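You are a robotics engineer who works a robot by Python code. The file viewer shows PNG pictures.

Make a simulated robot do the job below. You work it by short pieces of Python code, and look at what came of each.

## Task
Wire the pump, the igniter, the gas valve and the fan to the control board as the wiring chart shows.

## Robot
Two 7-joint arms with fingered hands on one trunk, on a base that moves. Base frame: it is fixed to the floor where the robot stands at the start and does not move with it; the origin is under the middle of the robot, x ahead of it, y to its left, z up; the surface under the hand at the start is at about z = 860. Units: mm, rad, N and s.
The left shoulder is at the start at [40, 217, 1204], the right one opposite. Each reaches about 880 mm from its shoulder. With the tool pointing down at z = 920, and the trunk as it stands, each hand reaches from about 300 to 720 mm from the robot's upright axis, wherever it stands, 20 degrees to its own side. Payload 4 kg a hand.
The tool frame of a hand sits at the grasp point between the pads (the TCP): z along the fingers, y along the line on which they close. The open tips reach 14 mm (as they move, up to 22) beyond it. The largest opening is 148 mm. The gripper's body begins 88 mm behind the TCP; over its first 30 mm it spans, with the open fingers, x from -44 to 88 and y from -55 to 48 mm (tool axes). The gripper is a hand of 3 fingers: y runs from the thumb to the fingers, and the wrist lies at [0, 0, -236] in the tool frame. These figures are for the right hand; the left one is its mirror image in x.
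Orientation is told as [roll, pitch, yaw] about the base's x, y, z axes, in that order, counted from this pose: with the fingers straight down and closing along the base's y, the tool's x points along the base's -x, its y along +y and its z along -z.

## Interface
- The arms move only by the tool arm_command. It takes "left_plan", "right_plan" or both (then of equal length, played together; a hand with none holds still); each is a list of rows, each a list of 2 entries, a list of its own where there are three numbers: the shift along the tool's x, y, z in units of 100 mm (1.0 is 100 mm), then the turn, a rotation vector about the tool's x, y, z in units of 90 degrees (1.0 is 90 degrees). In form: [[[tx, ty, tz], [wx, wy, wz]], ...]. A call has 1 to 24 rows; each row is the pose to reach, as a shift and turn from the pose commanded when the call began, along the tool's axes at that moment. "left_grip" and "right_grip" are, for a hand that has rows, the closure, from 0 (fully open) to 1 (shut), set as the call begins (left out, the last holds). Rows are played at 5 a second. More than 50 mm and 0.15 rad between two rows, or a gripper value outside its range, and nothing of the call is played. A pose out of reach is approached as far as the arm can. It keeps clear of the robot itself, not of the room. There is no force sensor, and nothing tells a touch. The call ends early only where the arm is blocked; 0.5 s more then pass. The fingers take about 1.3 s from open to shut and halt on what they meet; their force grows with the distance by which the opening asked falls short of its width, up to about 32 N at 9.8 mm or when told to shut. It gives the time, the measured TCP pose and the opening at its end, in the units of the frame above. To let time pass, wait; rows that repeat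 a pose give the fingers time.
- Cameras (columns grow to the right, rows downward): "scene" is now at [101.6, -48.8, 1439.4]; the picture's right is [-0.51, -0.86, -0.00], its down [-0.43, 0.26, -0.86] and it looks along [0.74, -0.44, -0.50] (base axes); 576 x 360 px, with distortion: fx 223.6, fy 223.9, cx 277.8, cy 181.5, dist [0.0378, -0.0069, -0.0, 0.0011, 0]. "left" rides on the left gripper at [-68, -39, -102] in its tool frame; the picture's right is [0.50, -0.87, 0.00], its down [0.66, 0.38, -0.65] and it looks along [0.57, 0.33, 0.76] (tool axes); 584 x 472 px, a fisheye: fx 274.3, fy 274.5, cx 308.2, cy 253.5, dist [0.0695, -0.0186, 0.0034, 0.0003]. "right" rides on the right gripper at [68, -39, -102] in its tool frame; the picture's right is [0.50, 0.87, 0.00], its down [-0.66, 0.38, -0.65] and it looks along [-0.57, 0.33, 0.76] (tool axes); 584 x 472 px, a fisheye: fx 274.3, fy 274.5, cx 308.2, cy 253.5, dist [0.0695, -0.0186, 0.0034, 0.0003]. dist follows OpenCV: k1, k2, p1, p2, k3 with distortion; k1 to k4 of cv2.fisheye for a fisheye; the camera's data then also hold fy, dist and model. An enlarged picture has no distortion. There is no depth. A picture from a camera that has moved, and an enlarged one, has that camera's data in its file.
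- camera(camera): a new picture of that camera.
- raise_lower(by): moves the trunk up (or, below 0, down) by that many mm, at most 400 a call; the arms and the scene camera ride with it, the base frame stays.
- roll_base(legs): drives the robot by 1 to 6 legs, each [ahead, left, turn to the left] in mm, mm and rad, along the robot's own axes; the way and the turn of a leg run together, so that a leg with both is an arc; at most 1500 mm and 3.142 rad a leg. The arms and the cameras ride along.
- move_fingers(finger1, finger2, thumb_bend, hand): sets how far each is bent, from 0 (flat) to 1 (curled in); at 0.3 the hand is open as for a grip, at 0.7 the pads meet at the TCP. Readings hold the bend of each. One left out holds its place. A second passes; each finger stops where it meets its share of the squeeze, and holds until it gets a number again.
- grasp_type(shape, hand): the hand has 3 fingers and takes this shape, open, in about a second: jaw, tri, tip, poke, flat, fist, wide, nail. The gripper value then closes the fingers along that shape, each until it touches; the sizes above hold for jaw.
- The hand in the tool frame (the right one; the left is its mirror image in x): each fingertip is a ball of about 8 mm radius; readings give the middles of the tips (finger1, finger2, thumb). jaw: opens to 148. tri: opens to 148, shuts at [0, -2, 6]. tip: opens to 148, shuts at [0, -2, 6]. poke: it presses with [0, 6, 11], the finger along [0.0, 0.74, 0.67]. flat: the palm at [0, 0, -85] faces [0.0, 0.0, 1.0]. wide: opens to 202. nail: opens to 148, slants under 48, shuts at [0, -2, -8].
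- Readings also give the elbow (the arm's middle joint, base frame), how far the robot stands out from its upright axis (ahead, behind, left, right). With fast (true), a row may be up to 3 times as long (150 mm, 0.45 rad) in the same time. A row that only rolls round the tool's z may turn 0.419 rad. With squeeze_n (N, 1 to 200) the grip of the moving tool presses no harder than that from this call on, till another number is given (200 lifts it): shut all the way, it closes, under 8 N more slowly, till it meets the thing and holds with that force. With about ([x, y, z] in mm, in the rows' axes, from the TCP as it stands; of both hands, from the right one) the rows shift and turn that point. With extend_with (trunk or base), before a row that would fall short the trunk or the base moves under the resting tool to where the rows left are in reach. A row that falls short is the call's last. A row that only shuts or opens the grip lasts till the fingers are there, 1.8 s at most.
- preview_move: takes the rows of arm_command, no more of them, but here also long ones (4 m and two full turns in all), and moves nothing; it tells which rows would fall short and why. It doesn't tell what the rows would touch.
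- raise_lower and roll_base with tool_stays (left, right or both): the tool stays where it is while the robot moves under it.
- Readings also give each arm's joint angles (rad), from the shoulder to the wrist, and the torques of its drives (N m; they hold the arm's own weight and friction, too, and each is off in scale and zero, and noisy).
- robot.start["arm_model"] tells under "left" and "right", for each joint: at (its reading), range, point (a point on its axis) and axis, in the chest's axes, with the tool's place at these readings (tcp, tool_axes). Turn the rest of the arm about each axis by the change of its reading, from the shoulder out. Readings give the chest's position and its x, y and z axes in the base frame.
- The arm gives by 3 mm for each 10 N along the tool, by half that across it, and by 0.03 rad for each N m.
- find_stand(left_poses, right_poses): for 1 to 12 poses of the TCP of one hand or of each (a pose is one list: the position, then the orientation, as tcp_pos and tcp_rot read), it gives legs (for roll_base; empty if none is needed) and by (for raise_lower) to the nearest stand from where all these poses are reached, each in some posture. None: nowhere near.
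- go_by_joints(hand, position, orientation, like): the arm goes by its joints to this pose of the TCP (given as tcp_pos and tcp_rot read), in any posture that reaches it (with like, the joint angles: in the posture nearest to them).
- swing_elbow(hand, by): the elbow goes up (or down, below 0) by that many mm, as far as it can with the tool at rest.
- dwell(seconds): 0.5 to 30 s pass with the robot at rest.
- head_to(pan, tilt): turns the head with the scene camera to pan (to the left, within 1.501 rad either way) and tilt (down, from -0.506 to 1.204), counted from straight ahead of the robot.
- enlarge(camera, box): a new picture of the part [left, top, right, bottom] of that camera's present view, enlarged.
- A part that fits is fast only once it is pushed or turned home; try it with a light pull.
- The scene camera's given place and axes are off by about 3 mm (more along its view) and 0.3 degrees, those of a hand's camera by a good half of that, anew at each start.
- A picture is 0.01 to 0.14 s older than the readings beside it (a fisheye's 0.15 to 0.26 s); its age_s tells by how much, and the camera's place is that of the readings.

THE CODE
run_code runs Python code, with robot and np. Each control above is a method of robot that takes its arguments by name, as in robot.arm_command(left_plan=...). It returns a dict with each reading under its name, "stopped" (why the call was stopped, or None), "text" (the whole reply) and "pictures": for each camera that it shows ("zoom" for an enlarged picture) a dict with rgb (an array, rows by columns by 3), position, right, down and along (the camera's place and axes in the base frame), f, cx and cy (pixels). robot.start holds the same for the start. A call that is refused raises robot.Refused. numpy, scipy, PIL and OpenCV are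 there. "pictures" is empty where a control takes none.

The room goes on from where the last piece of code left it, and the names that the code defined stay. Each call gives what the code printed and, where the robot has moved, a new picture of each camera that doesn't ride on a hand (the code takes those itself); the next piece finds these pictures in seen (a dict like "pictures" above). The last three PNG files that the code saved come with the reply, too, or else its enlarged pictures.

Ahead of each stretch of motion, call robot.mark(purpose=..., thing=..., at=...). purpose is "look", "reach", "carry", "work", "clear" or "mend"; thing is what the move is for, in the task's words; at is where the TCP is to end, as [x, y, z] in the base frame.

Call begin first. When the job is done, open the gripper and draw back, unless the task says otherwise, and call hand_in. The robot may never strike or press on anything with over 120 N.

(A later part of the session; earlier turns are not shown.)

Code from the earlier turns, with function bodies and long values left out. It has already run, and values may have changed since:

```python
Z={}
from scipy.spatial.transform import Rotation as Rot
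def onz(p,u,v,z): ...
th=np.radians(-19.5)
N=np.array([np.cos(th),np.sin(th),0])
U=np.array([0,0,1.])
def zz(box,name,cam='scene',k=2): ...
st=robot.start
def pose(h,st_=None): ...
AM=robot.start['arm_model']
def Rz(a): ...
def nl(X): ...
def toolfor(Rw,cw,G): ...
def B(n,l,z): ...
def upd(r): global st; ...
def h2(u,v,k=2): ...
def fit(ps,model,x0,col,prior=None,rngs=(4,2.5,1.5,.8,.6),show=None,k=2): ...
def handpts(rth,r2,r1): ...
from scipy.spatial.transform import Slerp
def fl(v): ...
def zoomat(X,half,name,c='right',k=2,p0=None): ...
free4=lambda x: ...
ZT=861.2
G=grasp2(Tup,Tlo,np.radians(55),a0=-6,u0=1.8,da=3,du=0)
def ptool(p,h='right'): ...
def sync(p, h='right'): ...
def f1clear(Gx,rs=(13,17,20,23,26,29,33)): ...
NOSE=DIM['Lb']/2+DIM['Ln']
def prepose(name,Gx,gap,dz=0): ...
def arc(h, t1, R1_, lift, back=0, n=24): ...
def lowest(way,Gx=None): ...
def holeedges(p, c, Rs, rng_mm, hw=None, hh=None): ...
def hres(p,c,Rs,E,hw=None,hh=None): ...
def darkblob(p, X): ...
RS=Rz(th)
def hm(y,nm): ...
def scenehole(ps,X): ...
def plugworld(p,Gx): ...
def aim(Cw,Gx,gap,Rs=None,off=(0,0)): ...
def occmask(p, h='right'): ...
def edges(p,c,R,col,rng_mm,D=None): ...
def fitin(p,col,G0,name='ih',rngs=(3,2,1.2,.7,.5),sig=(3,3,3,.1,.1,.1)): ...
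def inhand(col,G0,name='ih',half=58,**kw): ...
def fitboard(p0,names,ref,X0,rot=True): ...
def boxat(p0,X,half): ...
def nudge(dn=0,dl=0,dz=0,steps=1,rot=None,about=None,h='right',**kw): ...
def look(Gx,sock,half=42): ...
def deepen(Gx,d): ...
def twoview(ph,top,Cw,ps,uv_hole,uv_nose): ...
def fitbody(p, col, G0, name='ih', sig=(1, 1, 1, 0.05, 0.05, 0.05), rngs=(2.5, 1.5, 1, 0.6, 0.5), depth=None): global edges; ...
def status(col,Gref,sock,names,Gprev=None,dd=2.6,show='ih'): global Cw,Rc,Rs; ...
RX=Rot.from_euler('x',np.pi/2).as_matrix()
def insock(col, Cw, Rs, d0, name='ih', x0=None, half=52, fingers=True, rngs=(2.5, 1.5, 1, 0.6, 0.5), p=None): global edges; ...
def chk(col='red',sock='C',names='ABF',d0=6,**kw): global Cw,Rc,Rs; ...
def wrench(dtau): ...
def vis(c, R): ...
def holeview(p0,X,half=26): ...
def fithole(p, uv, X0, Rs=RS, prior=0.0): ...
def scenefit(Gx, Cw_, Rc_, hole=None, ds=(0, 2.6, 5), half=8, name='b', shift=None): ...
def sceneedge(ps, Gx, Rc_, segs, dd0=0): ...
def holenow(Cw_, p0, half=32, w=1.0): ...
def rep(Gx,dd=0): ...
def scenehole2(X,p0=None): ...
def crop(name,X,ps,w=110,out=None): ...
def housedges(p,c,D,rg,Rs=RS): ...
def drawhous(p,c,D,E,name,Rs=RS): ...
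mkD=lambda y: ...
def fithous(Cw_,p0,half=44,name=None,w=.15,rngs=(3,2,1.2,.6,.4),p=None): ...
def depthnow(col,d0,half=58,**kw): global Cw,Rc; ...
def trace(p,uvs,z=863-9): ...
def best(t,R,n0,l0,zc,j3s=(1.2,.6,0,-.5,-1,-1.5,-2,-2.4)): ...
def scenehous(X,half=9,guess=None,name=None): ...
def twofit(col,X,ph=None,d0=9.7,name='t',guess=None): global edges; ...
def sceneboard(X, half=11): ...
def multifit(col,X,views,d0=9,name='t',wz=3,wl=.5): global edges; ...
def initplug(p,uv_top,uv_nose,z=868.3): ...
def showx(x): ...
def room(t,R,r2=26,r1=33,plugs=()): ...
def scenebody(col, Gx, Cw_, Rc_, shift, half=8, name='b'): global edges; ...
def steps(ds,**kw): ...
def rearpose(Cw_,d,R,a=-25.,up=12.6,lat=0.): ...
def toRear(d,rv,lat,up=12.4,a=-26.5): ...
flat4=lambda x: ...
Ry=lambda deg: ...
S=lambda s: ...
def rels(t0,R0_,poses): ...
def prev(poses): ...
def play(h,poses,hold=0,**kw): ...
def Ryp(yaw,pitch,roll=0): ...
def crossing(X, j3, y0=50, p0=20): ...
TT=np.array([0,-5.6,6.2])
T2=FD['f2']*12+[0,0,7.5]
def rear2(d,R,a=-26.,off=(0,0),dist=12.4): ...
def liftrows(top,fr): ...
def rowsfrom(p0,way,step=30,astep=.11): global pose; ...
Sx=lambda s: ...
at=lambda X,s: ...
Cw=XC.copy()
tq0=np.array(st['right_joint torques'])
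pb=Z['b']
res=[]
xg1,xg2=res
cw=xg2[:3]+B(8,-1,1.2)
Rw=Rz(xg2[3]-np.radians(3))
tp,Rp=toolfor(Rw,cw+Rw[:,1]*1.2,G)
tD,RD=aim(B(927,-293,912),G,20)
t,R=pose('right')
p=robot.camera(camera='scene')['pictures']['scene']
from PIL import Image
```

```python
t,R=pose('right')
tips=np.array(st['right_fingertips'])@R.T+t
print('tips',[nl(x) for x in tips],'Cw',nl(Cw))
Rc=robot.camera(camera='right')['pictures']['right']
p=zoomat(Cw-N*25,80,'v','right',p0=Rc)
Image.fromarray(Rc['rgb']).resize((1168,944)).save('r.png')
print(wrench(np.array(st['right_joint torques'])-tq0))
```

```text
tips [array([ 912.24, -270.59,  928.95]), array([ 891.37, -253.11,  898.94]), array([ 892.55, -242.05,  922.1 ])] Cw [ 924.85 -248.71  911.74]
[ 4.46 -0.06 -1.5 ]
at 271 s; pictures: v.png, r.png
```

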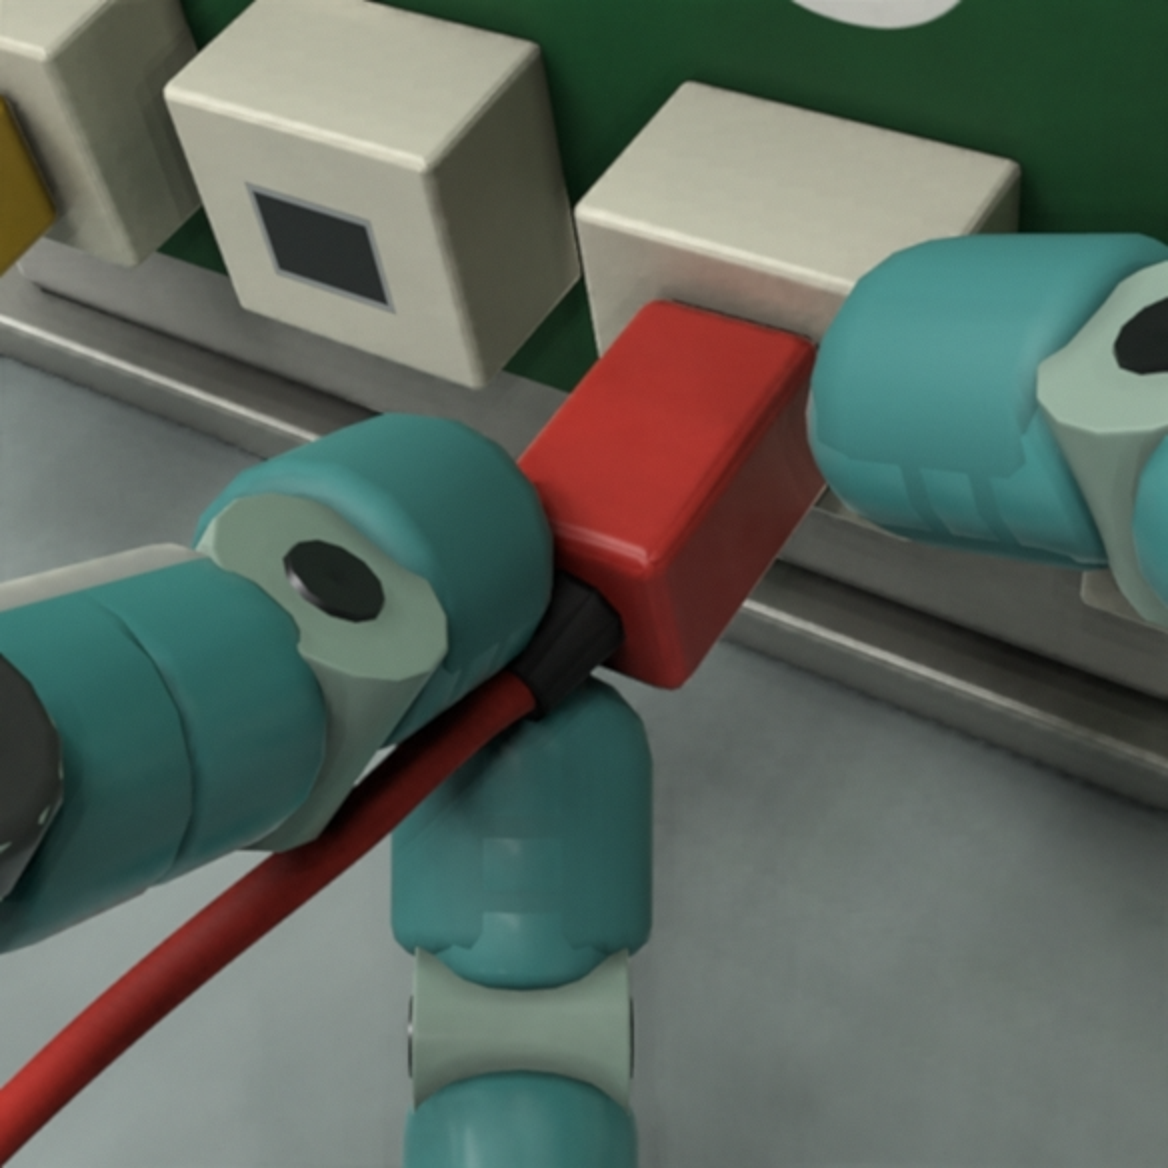

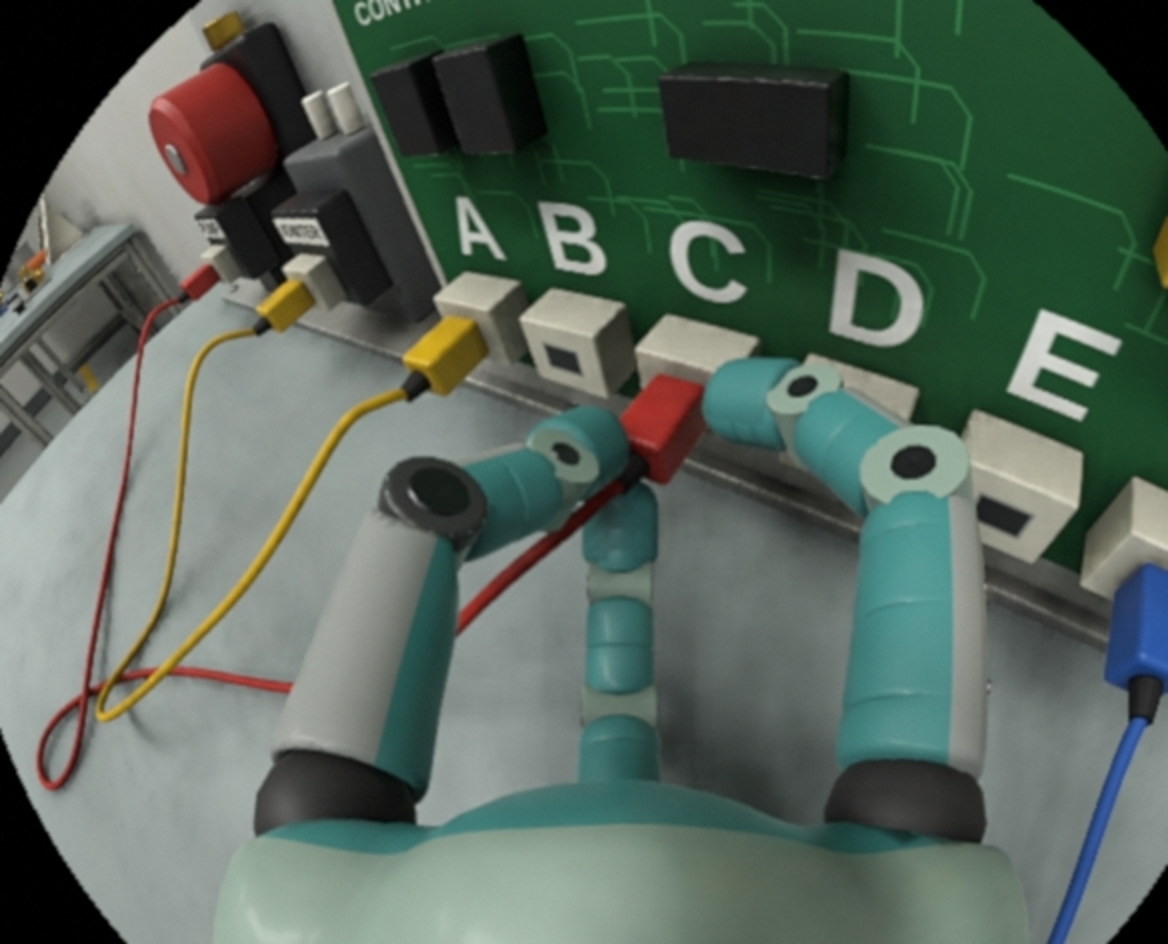

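```python
t,R=pose('right')
tv=tp+U*42-Rw[:,0]*50
print('tv',nl(tv),'angle',np.degrees(np.linalg.norm(Rot.from_matrix(R.T@Rp).as_rotvec())))
sl=Slerp([0,1],Rot.from_matrix([R,Rp]))
ex=[(t+B(*d),R) for d in [(-7,-3,2.5),(-11,-20,5),(-19,-38,15),(-37,-42,42)]]
way=[(B(800,-298,985),sl(.12).as_matrix()),(B(690,-295,985),sl(.55).as_matrix()),(B(610,-282,950),sl(.92).as_matrix()),(tv,Rp)]
rows=ex+rowsfrom(ex[-1],way,step=32,astep=.11)
print(len(rows));prev(rows[:24]);lowest(rows)
print(robot.preview_move(right_plan=rels(t,R,rows[:24]))['text'])
```

```text
tv [ 583.8  -272.43  919.37] angle 137.16823721127355
26
every row is in reach
lowest (np.float64(11.9948860334963), 'f2pip') foremost (np.float64(914.8762833544075), 'f1tip')
every row is in reach
right fingertips at the last pose, as now bent (base frame): [[476.0, -452.0, 975.0], [503.0, -467.0, 949.0], [479.0, -467.0, 943.0]]
at 271 s; pictures: scene
```

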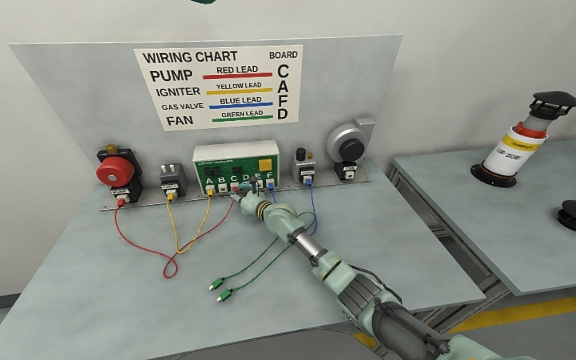

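```python
t,R=pose('right')
robot.mark(purpose='clear',thing='red lead in socket C',at=fl(t+B(-37,-42,42)))
steps([(-3.5,0,0)])
upd(robot.move_fingers(hand='right',finger2=0.57,thumb_bend=0.70))
t1_,R1_=pose('right');tips=np.array(st['right_fingertips'])@R1_.T+t1_
print('tips',[nl(x) for x in tips])
Rc=robot.camera(camera='right')['pictures']['right']
p=zoomat(Cw-N*25,80,'v','right',p0=Rc)
```

```text
t 272.3 at [ 885.46 -253.36  919.2 ] err [ 0.7  -2.58  0.1 ] rot err deg [-0.03 -0.06  0.04] q [ 0.6   0.07 -0.62  1.22  0.73 -0.41  2.13] elbow z 974.3
tips [array([ 908.78, -273.64,  930.01]), array([ 879.21, -249.81,  886.29]), array([ 886.32, -242.56,  925.13])]
at 273 s; pictures: scene, v.png
```

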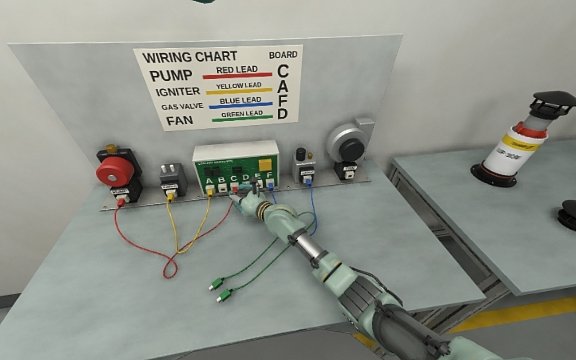

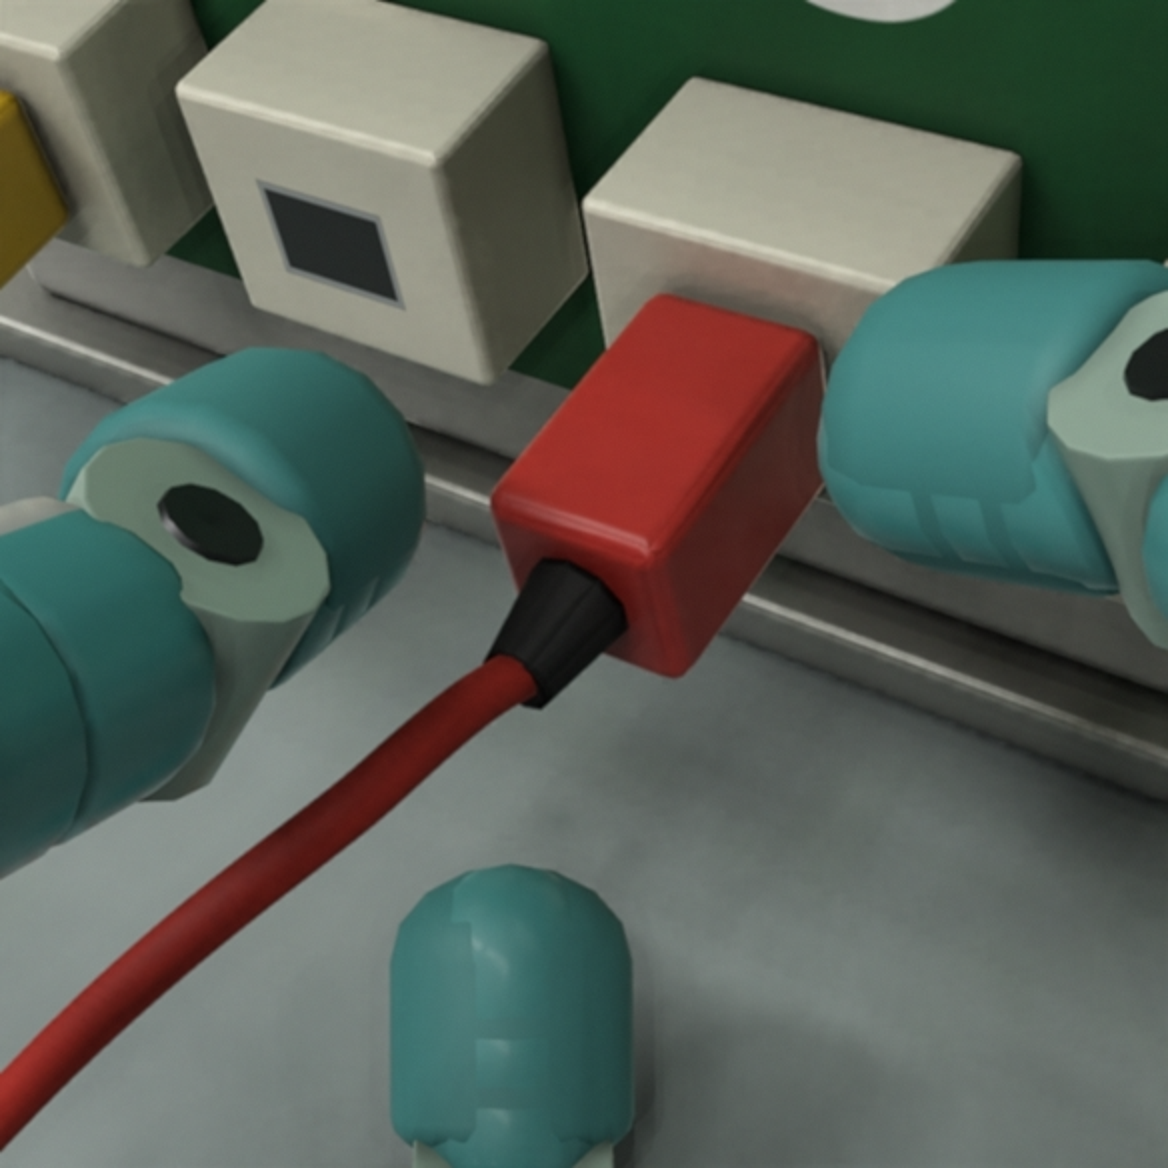

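```python
t,R=pose('right')
sl=Slerp([0,1],Rot.from_matrix([R,Rp]))
ex=[(t+B(*d),R) for d in [(-3,-4,2.5),(-7,-21,5),(-16,-38,15),(-34,-42,42)]]
way=[(B(800,-298,985),sl(.12).as_matrix()),(B(690,-295,985),sl(.55).as_matrix()),(B(610,-282,950),sl(.92).as_matrix()),(tv,Rp)]
rows=ex+rowsfrom(ex[-1],way,step=36,astep=.125)
print(len(rows))
if len(rows)<=24 and prev(rows):
    robot.mark(purpose='reach',thing='green lead plug',at=fl(tv))
    play('right',rows)
    Rc=robot.camera(camera='right')['pictures']['right']
    Image.fromarray(Rc['rgb']).resize((1168,944)).save('r.png')
    p=zoomat(cw,50,'v','right',p0=Rc)
```

```text
24
every row is in reach
t 278.6 at [ 583.49 -271.18  916.8 ] err [-0.31  1.25 -2.57] rot err deg [0.28 0.12 0.04] q [ 1.61  0.38 -2.37  1.69 -0.09  0.59  1.55] elbow z 1254.2
at 279 s; pictures: scene, r.png, v.png
```

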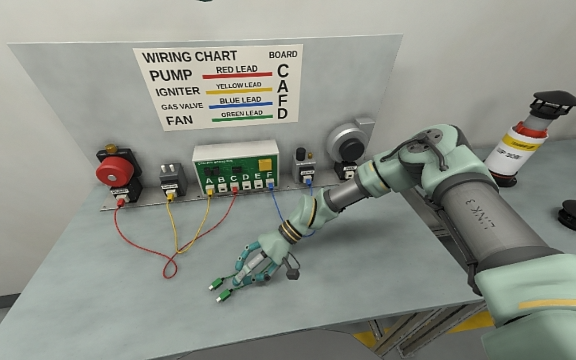

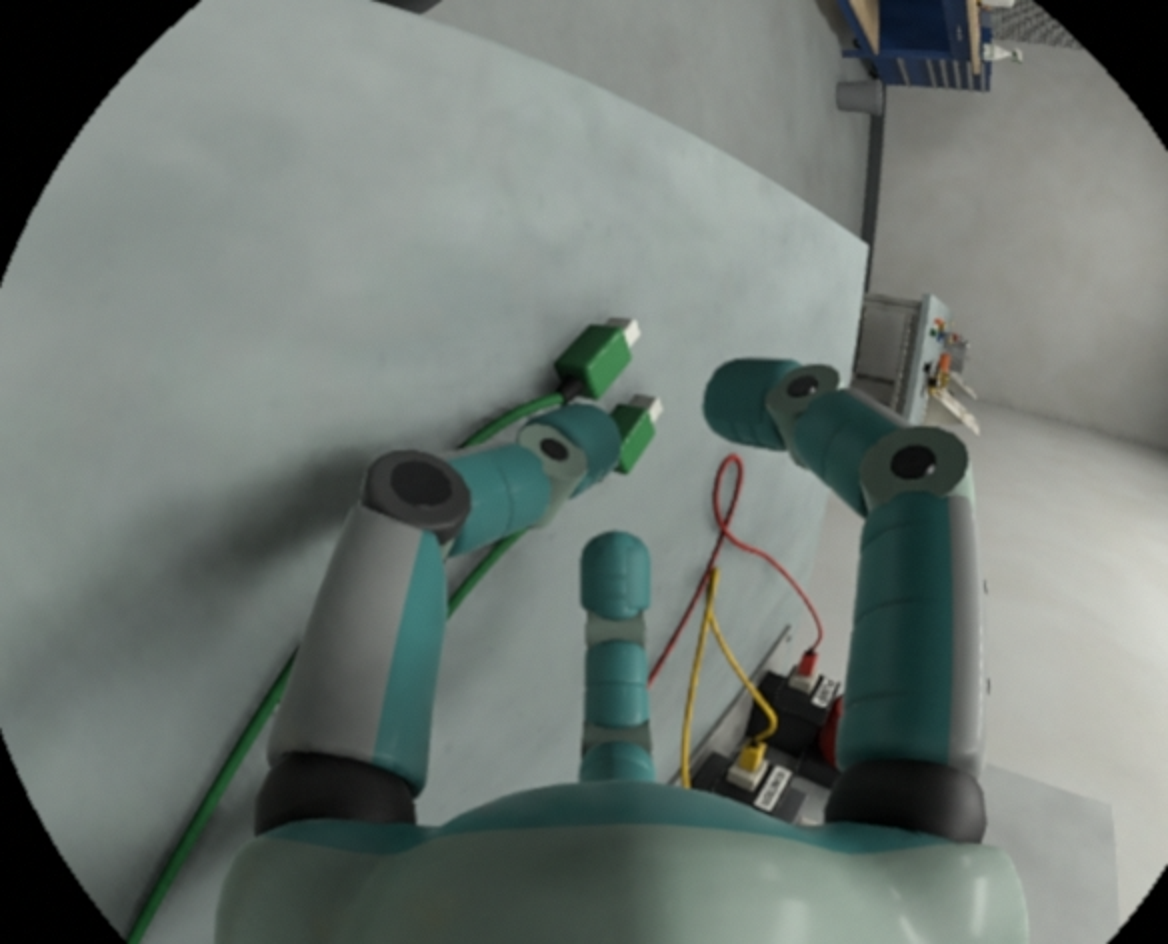

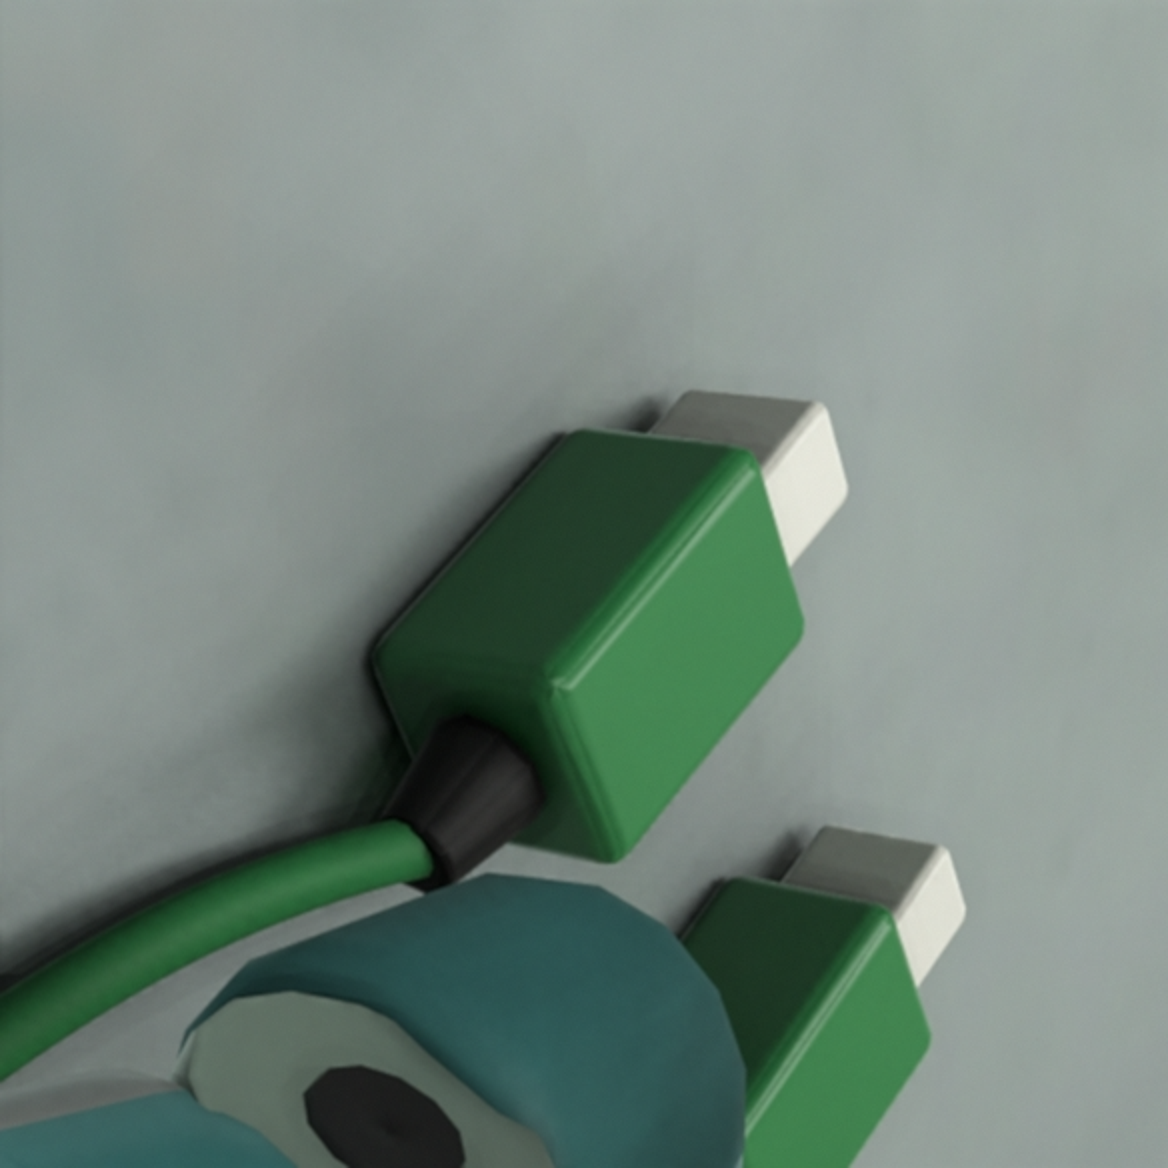

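```python
x0=initplug(p,(685,660),(805,470),z=868.5)
p['occ']=occmask(ptool(p))
xa=fit([p],free4,x0,'green',prior=lambda y:[(y[2]-868.5)*5],show='f');showx(xa)
x0=initplug(p,(835,1090),(935,905),z=868.5)
xb=fit([p],free4,x0,'green',prior=lambda y:[(y[2]-868.5)*5],show='g');showx(xb)
print('g1 in g2 frame',Rz(xa[3]).T@(xb[:3]-xa[:3]))
sync(Rc)
cw=xa[:3].copy();Rw=Rz(xa[3]-np.radians(3));tp,Rp=toolfor(Rw,cw+Rw[:,1]*1.2,G)
print('tips',st['right_fingertips'],st['right_bend'])
H=handpts(5.6,34,33.6)
for k,(c,r) in H.items():
    if k[:4]!='body':print(k,Rz(xa[3]).T@(tp+Rp@c-cw),r,'z clear',round((tp+Rp@c)[2]-r-ZT,1))
```

```text
fit n [100] rms [0.14]
[ 569.43 -214.86  867.28] yaw 122.8
fit n [61] rms [0.19]
[ 602.   -194.91  868.49] yaw 123.8
g1 in g2 frame [ -0.88 -38.19   1.21]
tips [[28.1, 15.8, 5.0], [-29.8, 16.4, 5.8], [-1.0, -7.8, 5.6]] [0.57, 0.56, 0.7]
thbase [-94.94  52.59  42.03] 13 z clear 35.1
thpip [-52.19  46.76   8.55] 10.5 z clear 4.1
thdip [-26.    28.98   7.32] 9.5 z clear 3.9
thtip [-3.72 16.58  2.57] 8 z clear 0.7
f2base [-93.14  -5.3   59.93] 13 z clear 53.0
f2pip [-57.31 -31.44  28.28] 10.5 z clear 23.9
f2dip [-30.16 -28.39  11.54] 9.5 z clear 8.1
f2tip [ -9.94 -20.01   1.01] 8 z clear -0.9
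f1base [-62.94  37.02  91.11] 13 z clear 84.2
f1pip [-10.51  34.15  76.55] 10.5 z clear 72.1
f1dip [ 9.54 27.32 52.43] 9.5 z clear 49.0
f1tip [19.16 21.   30.99] 8 z clear 29.1
cam [-66.39 103.62  77.32] 24 z clear 59.4
at 279 s; pictures: f0.png, g0.png
```

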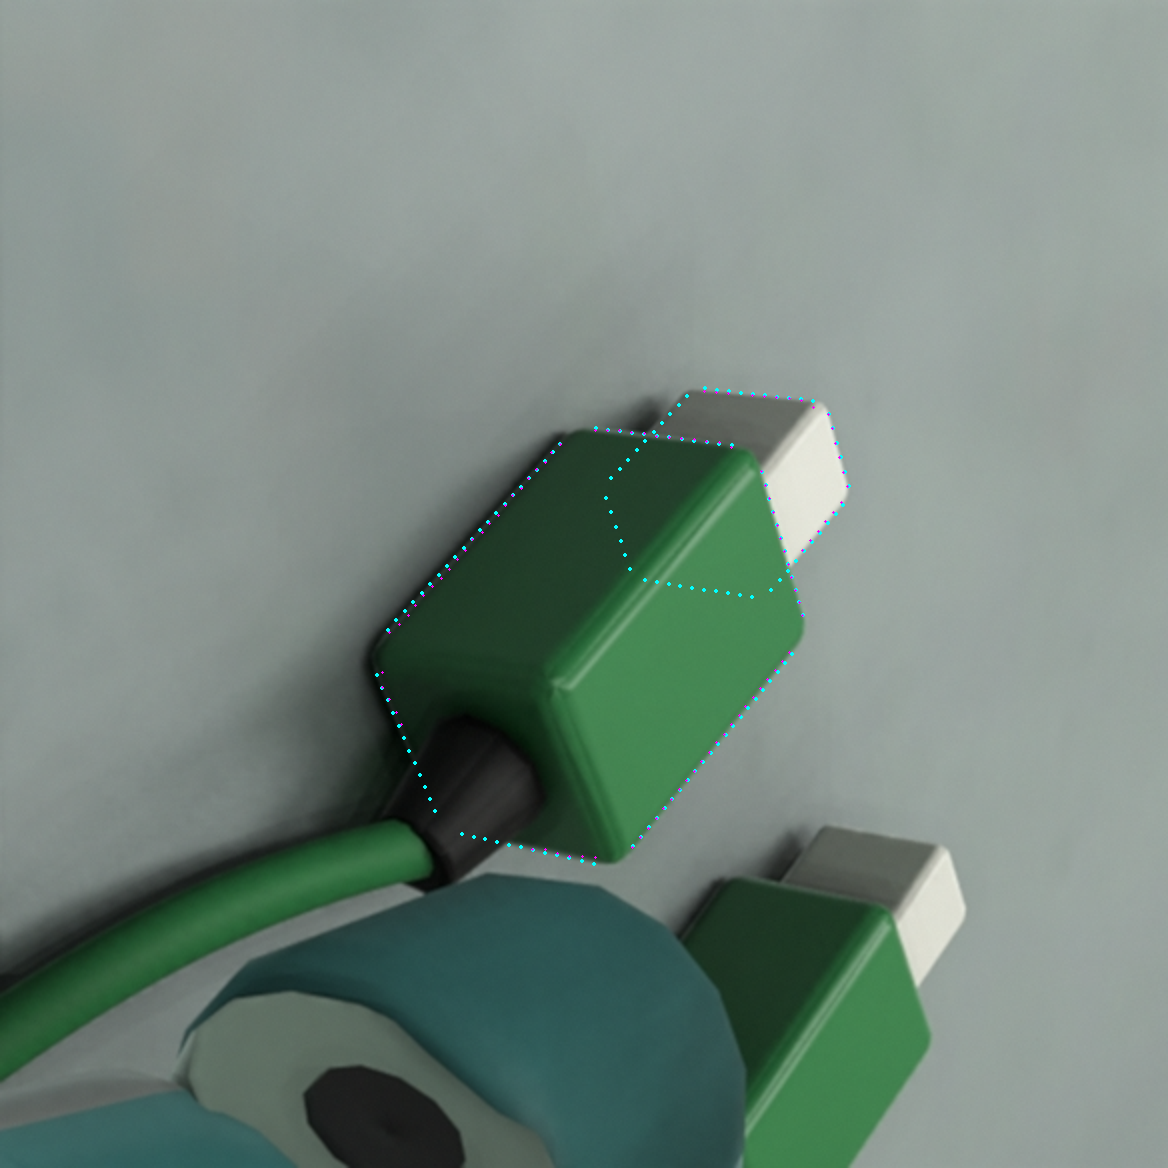

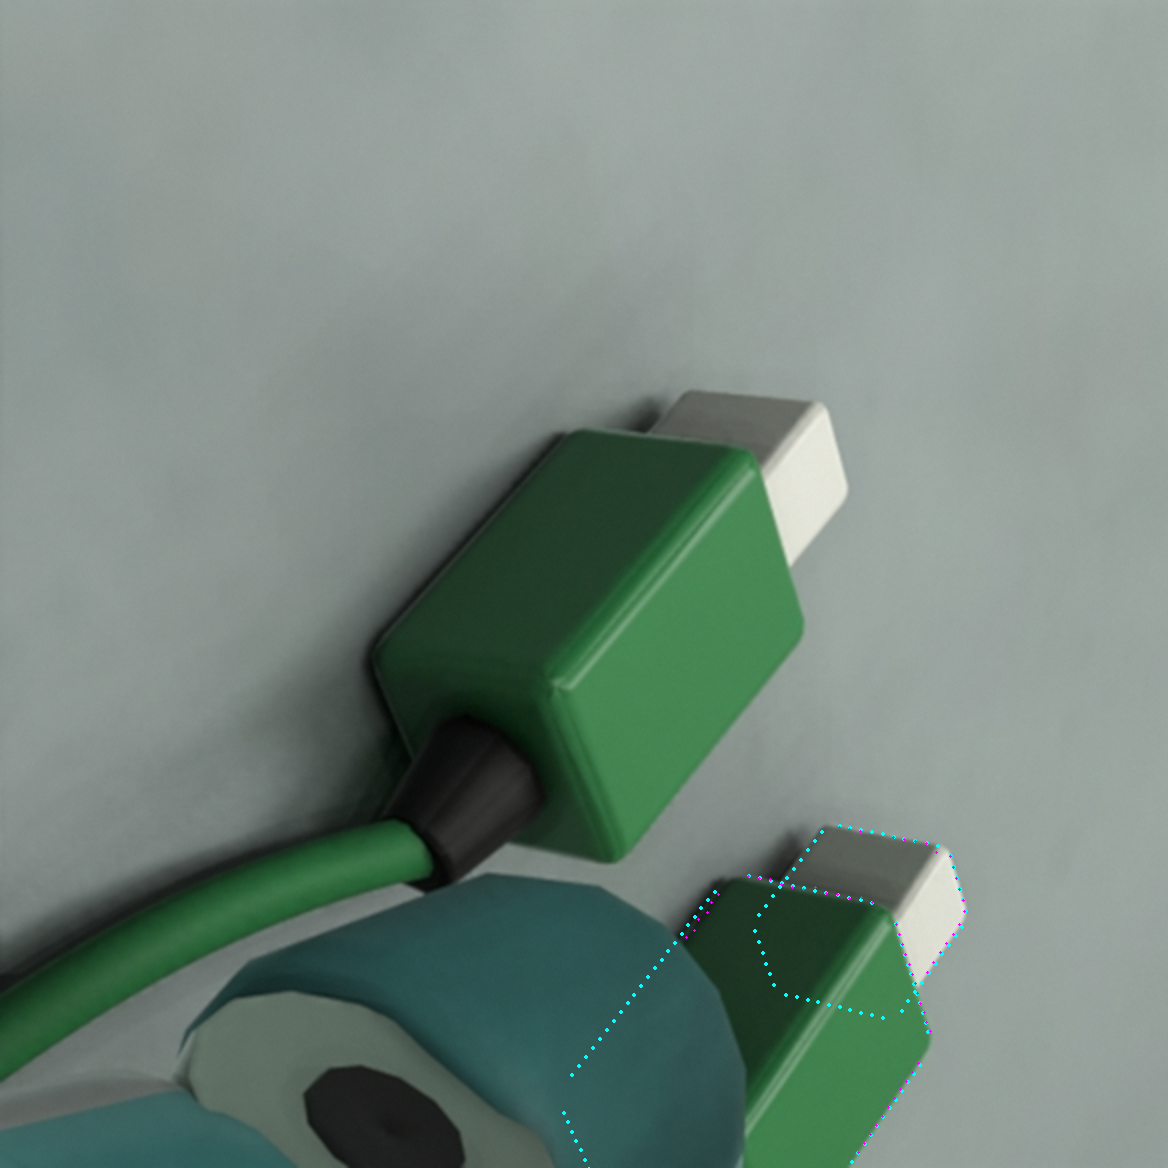

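```python
for uv in [(420,848),(300,875),(150,940),(10,1030)]:
    X=onz(p,*h2(*uv),864.5);print('g2 cable',Rz(xa[3]).T@(X-cw))
for uv in [(470,440),(295,655),(220,780),(140,930),(515,540),(455,605)]:
    try:
        X=onz(Rc,*h2(*uv),863);print('cable',uv,Rz(xa[3]).T@(X-cw),nl(X))
    except Exception as e: print(e)
print('ZT',ZT)
```

```text
g2 cable [-18.21  -2.77  -2.78]
g2 cable [-27.7    3.09  -2.78]
g2 cable [-39.45   8.18  -2.78]
g2 cable [-50.37  11.13  -2.78]
cable (470, 440) [-55.81  12.96  -4.28] [ 588.77 -268.79  863.  ]
cable (295, 655) [-134.83   11.09   -4.28] [ 633.16 -334.19  863.  ]
cable (220, 780) [-176.29    6.25   -4.28] [ 659.69 -366.42  863.  ]
cable (140, 930) [-234.99    0.21   -4.28] [ 696.57 -412.49  863.  ]
cable (515, 540) [-61.81 -31.08  -4.28] [ 629.04 -249.98  863.  ]
cable (455, 605) [-93.12 -27.24  -4.28] [ 642.78 -278.37  863.  ]
ZT 861.2
at 279 s; pictures: none, as the robot has not moved
```

```python
cw[2]=868.0;tp,Rp=toolfor(Rw,cw+Rw[:,1]*1.2,G)
robot.mark(purpose='reach',thing='green lead plug',at=fl(tp))
upd(robot.move_fingers(hand='right',finger2=0.575,thumb_bend=0.712));sync(Rc)
print(st['right_fingertips'])
rows=[(tp+U*36-Rw[:,0]*34,Rp),(tp+U*24-Rw[:,0]*15,Rp),(tp+U*9-Rw[:,0]*3,Rp),(tp+U*1.5,Rp)]
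if prev(rows):
    play('right',rows)
    t,R=pose('right')
    G1=inhand('green',(R.T@Rz(xa[3]),R.T@(cw-t)))
```

```text
[[28.1, 15.8, 5.0], [-27.9, 15.1, 6.1], [-0.3, -5.3, 4.3]]
every row is in reach
t 281.3 at [ 562.23 -224.93  876.6 ] err [ 1.    1.85 -1.65] rot err deg [ 0.13 -0.25 -0.33] q [ 1.49  0.28 -2.33  1.65 -0.04  0.46  1.56] elbow z 1213.6
fit n [58] rms [0.06]
plug in tool [-11.05   5.3   13.71] turn [0.14 0.06 0.27] tips in plug [ 16.02  21.37  31.7  -11.55 -17.33   2.04  -5.47  16.44   4.03]
at 281 s; pictures: scene, ihraw.png, ih0.png
```

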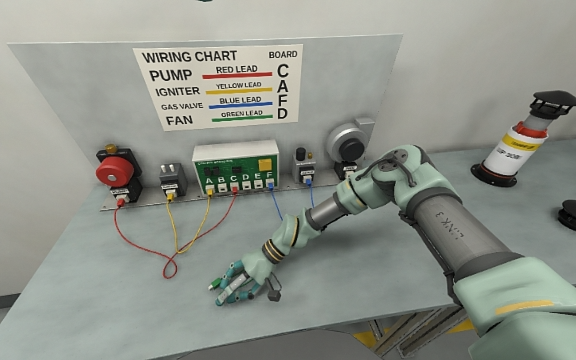

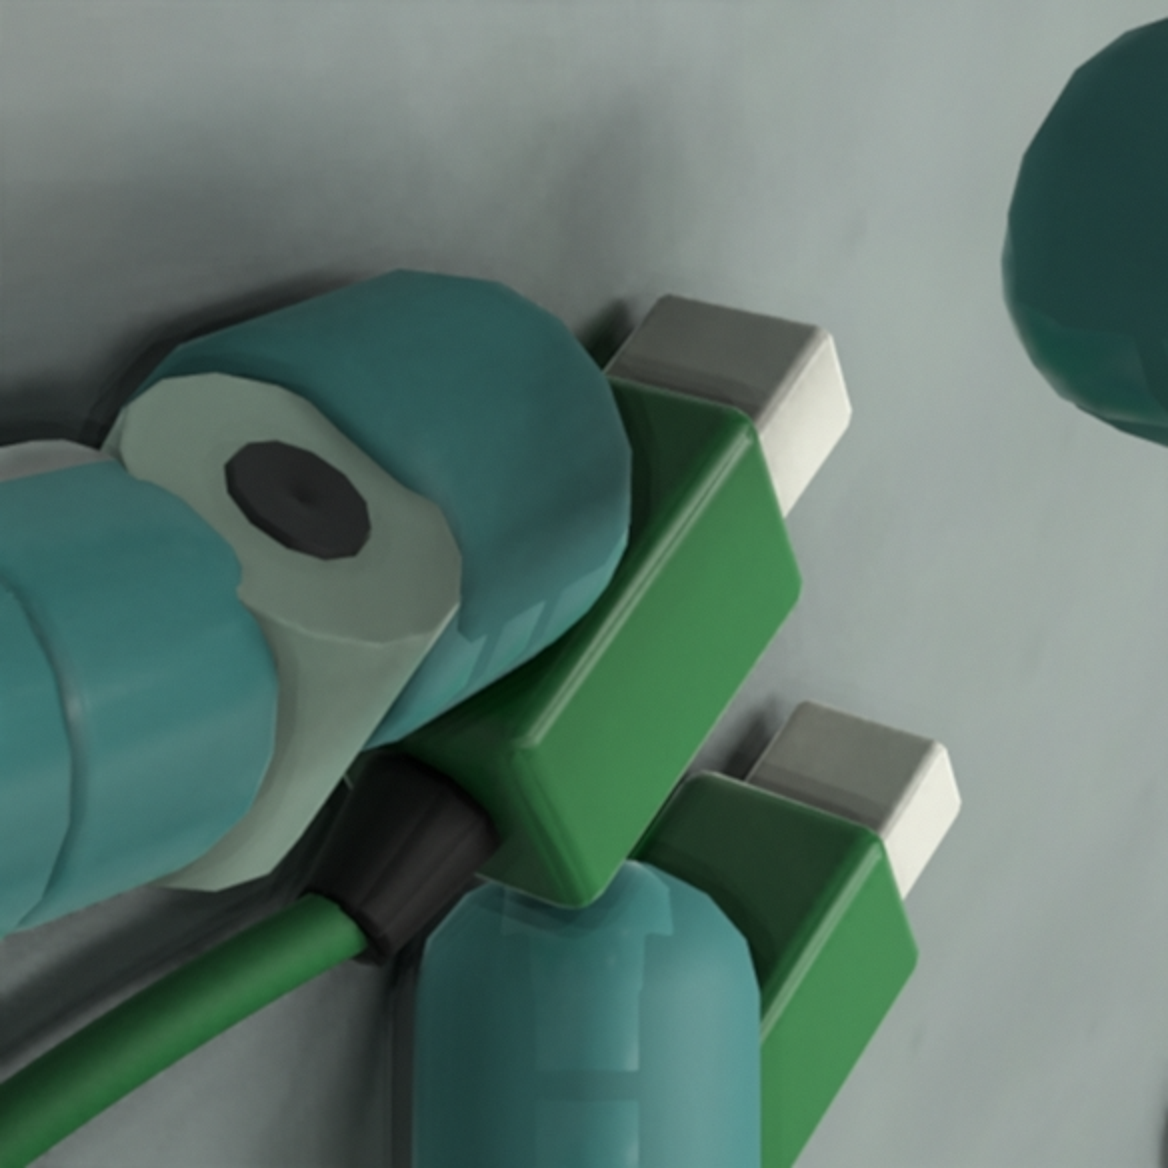

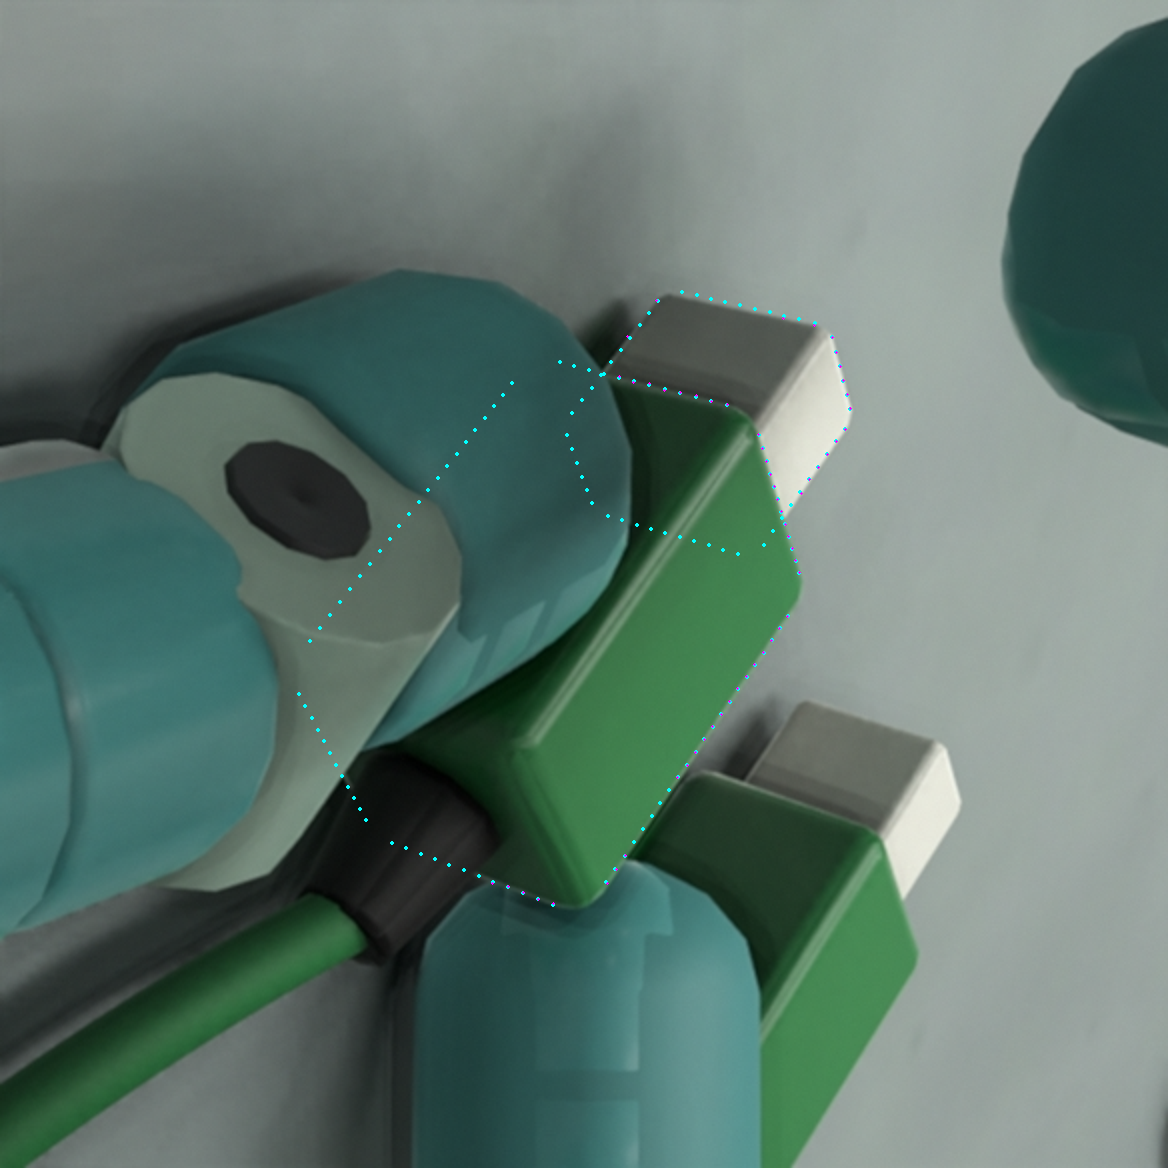

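```python
t,R=pose('right');Rq=Rz(xa[3])
print('nominal thumb in plug',(TT-G1[1])@G1[0])
play('right',[(t+Rq@np.array([1.8,0.3,-1.2]),R)])
G1=inhand('green',G1,name='ih');print('nominal thumb in plug',(TT-G1[1])@G1[0])
```

```text
nominal thumb in plug [-3.89 16.55  2.91]
t 281.9 at [ 559.69 -224.66  875.7 ] err [-1.31 -1.08  0.3 ] rot err deg [-0.02 -0.05 -0.06] q [ 1.49  0.27 -2.33  1.65 -0.04  0.45  1.57] elbow z 1211.9
fit n [65] rms [0.07]
plug in tool [-11.16   5.77  10.52] turn [-0.11  0.23 -0.29] tips in plug [ 18.28  21.29  29.76  -8.19 -19.16   0.82  -3.08  16.3    1.99]
nominal thumb in plug [-1.49 16.42  0.87]
at 282 s; pictures: scene, ihraw.png, ih0.png
```

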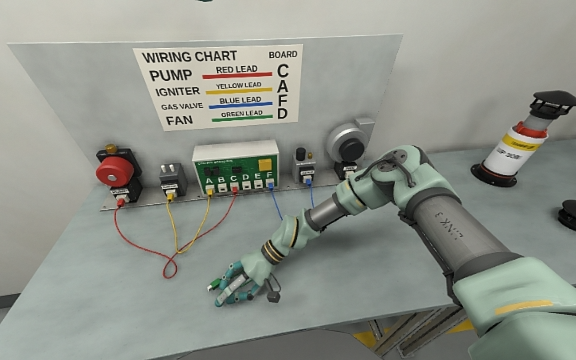

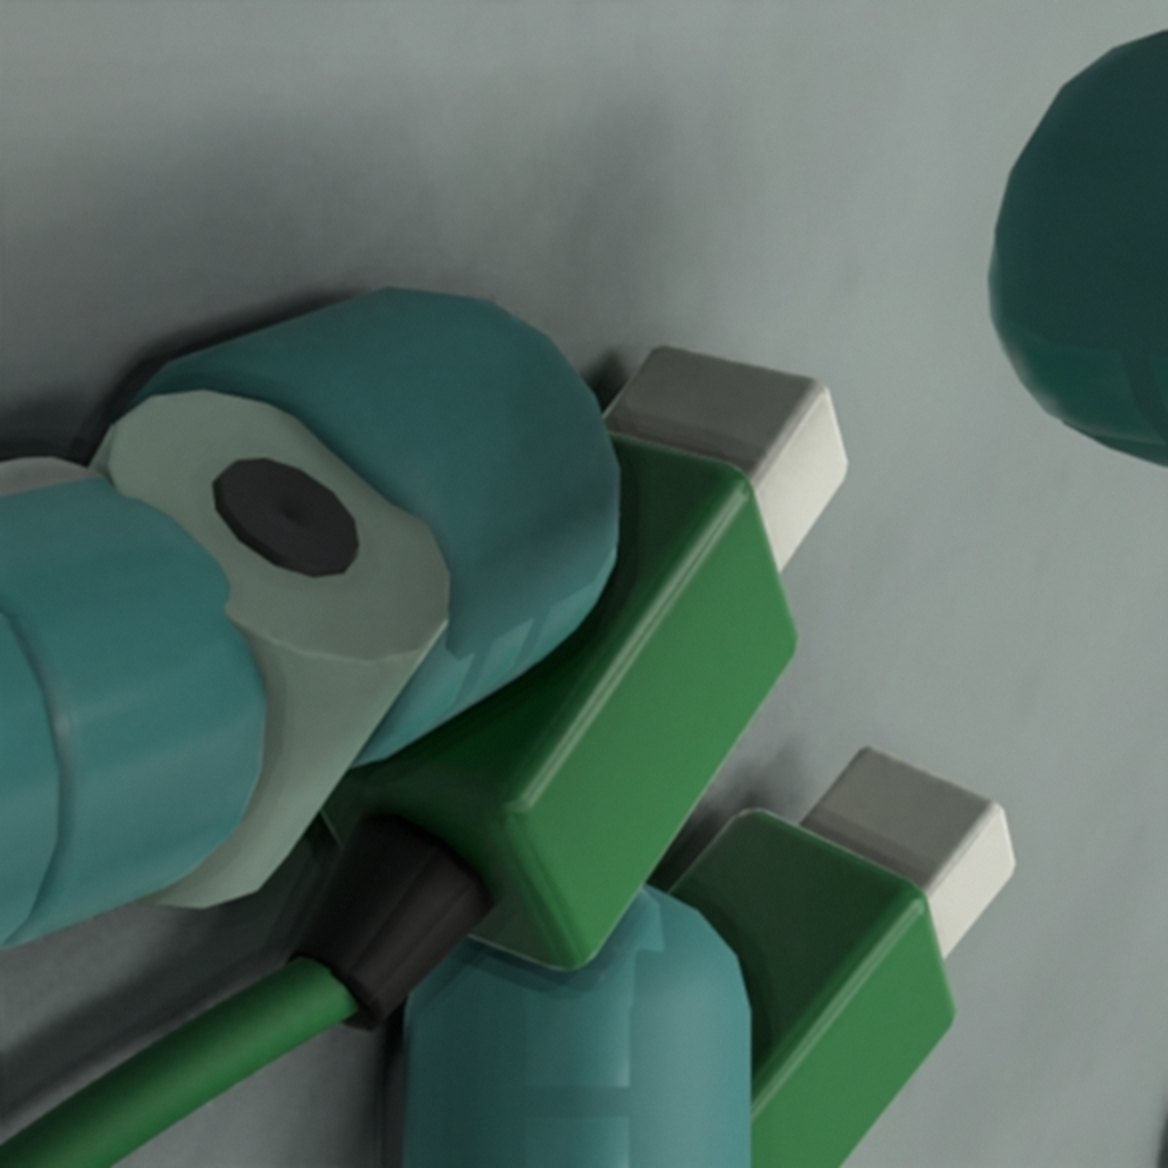

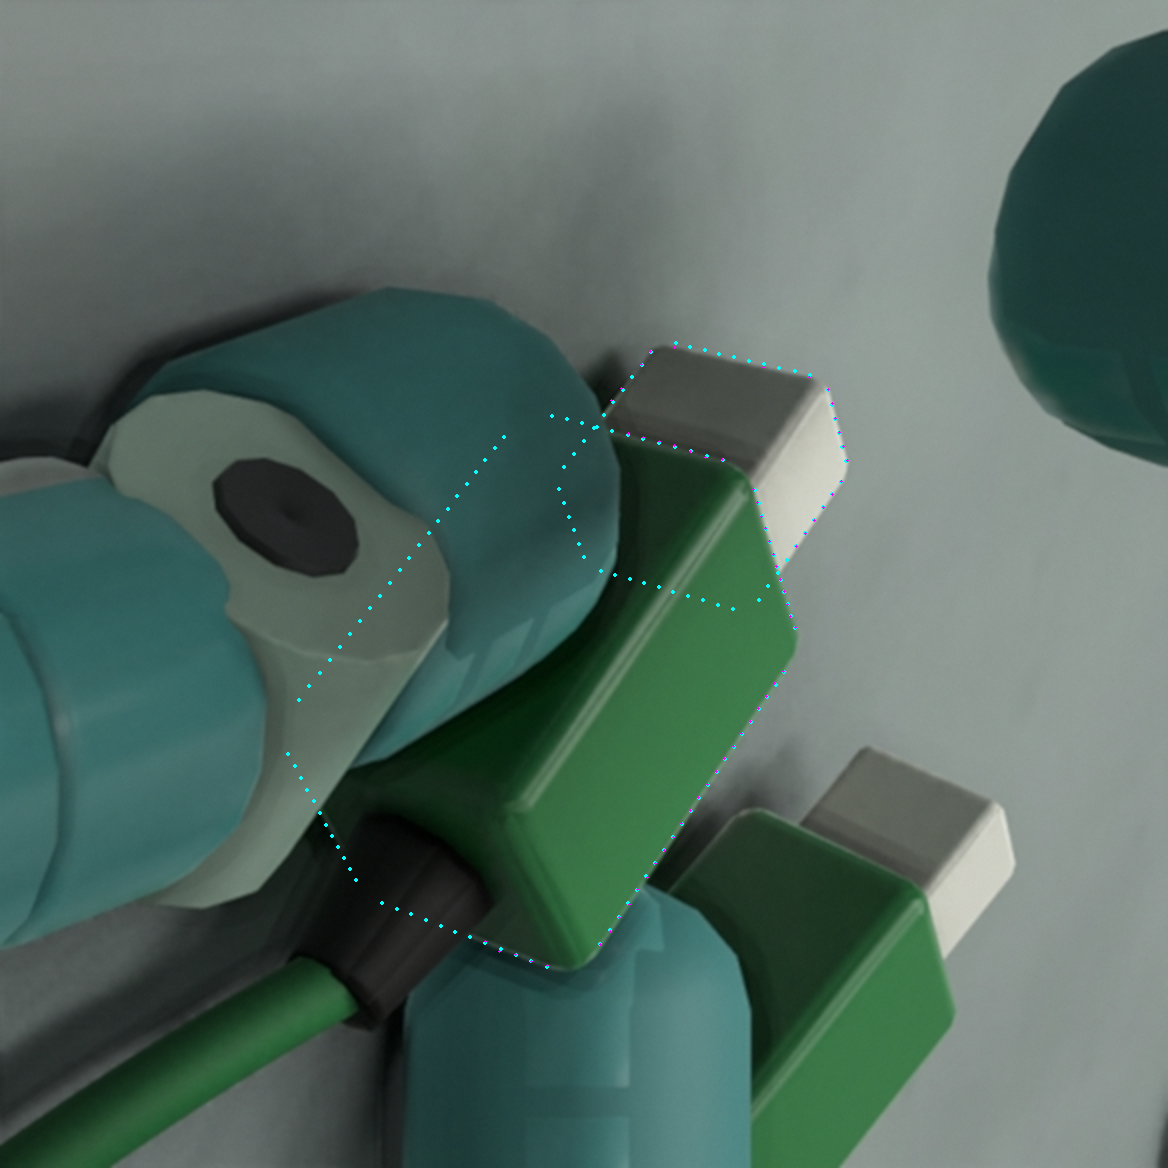

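```python
upd(robot.move_fingers(hand='right',thumb_bend=0.728,finger2=0.75,finger1=0.58))
print(st['right_bend'],st['right_fingertips'],st['right_opening'])
G2=inhand('green',G1,name='ih');print('nominal thumb in plug',(TT-G2[1])@G2[0])
t,R=pose('right');print('plug turn',np.degrees(Rot.from_matrix(Rz(xa[3]).T@R@G2[0]).as_rotvec()),nl(t+R@G2[1]))
```

```text
[0.57, 0.61, 0.7] [[28.1, 15.8, 5.0], [-18.6, 12.4, 8.4], [-0.2, -6.0, 3.9]] 20.2
fit n [55] rms [0.06]
plug in tool [-9.72  4.52 10.66] turn [ 0.34 -0.72  1.96] tips in plug [ 18.86  18.98  29.56  -4.14 -11.19   1.91  -3.48  15.21   1.92]
nominal thumb in plug [-1.42 14.63  0.95]
plug turn [ 0.35 -0.36  1.91] [ 568.36 -214.51  866.53]
at 283 s; pictures: scene, ihraw.png, ih0.png
```

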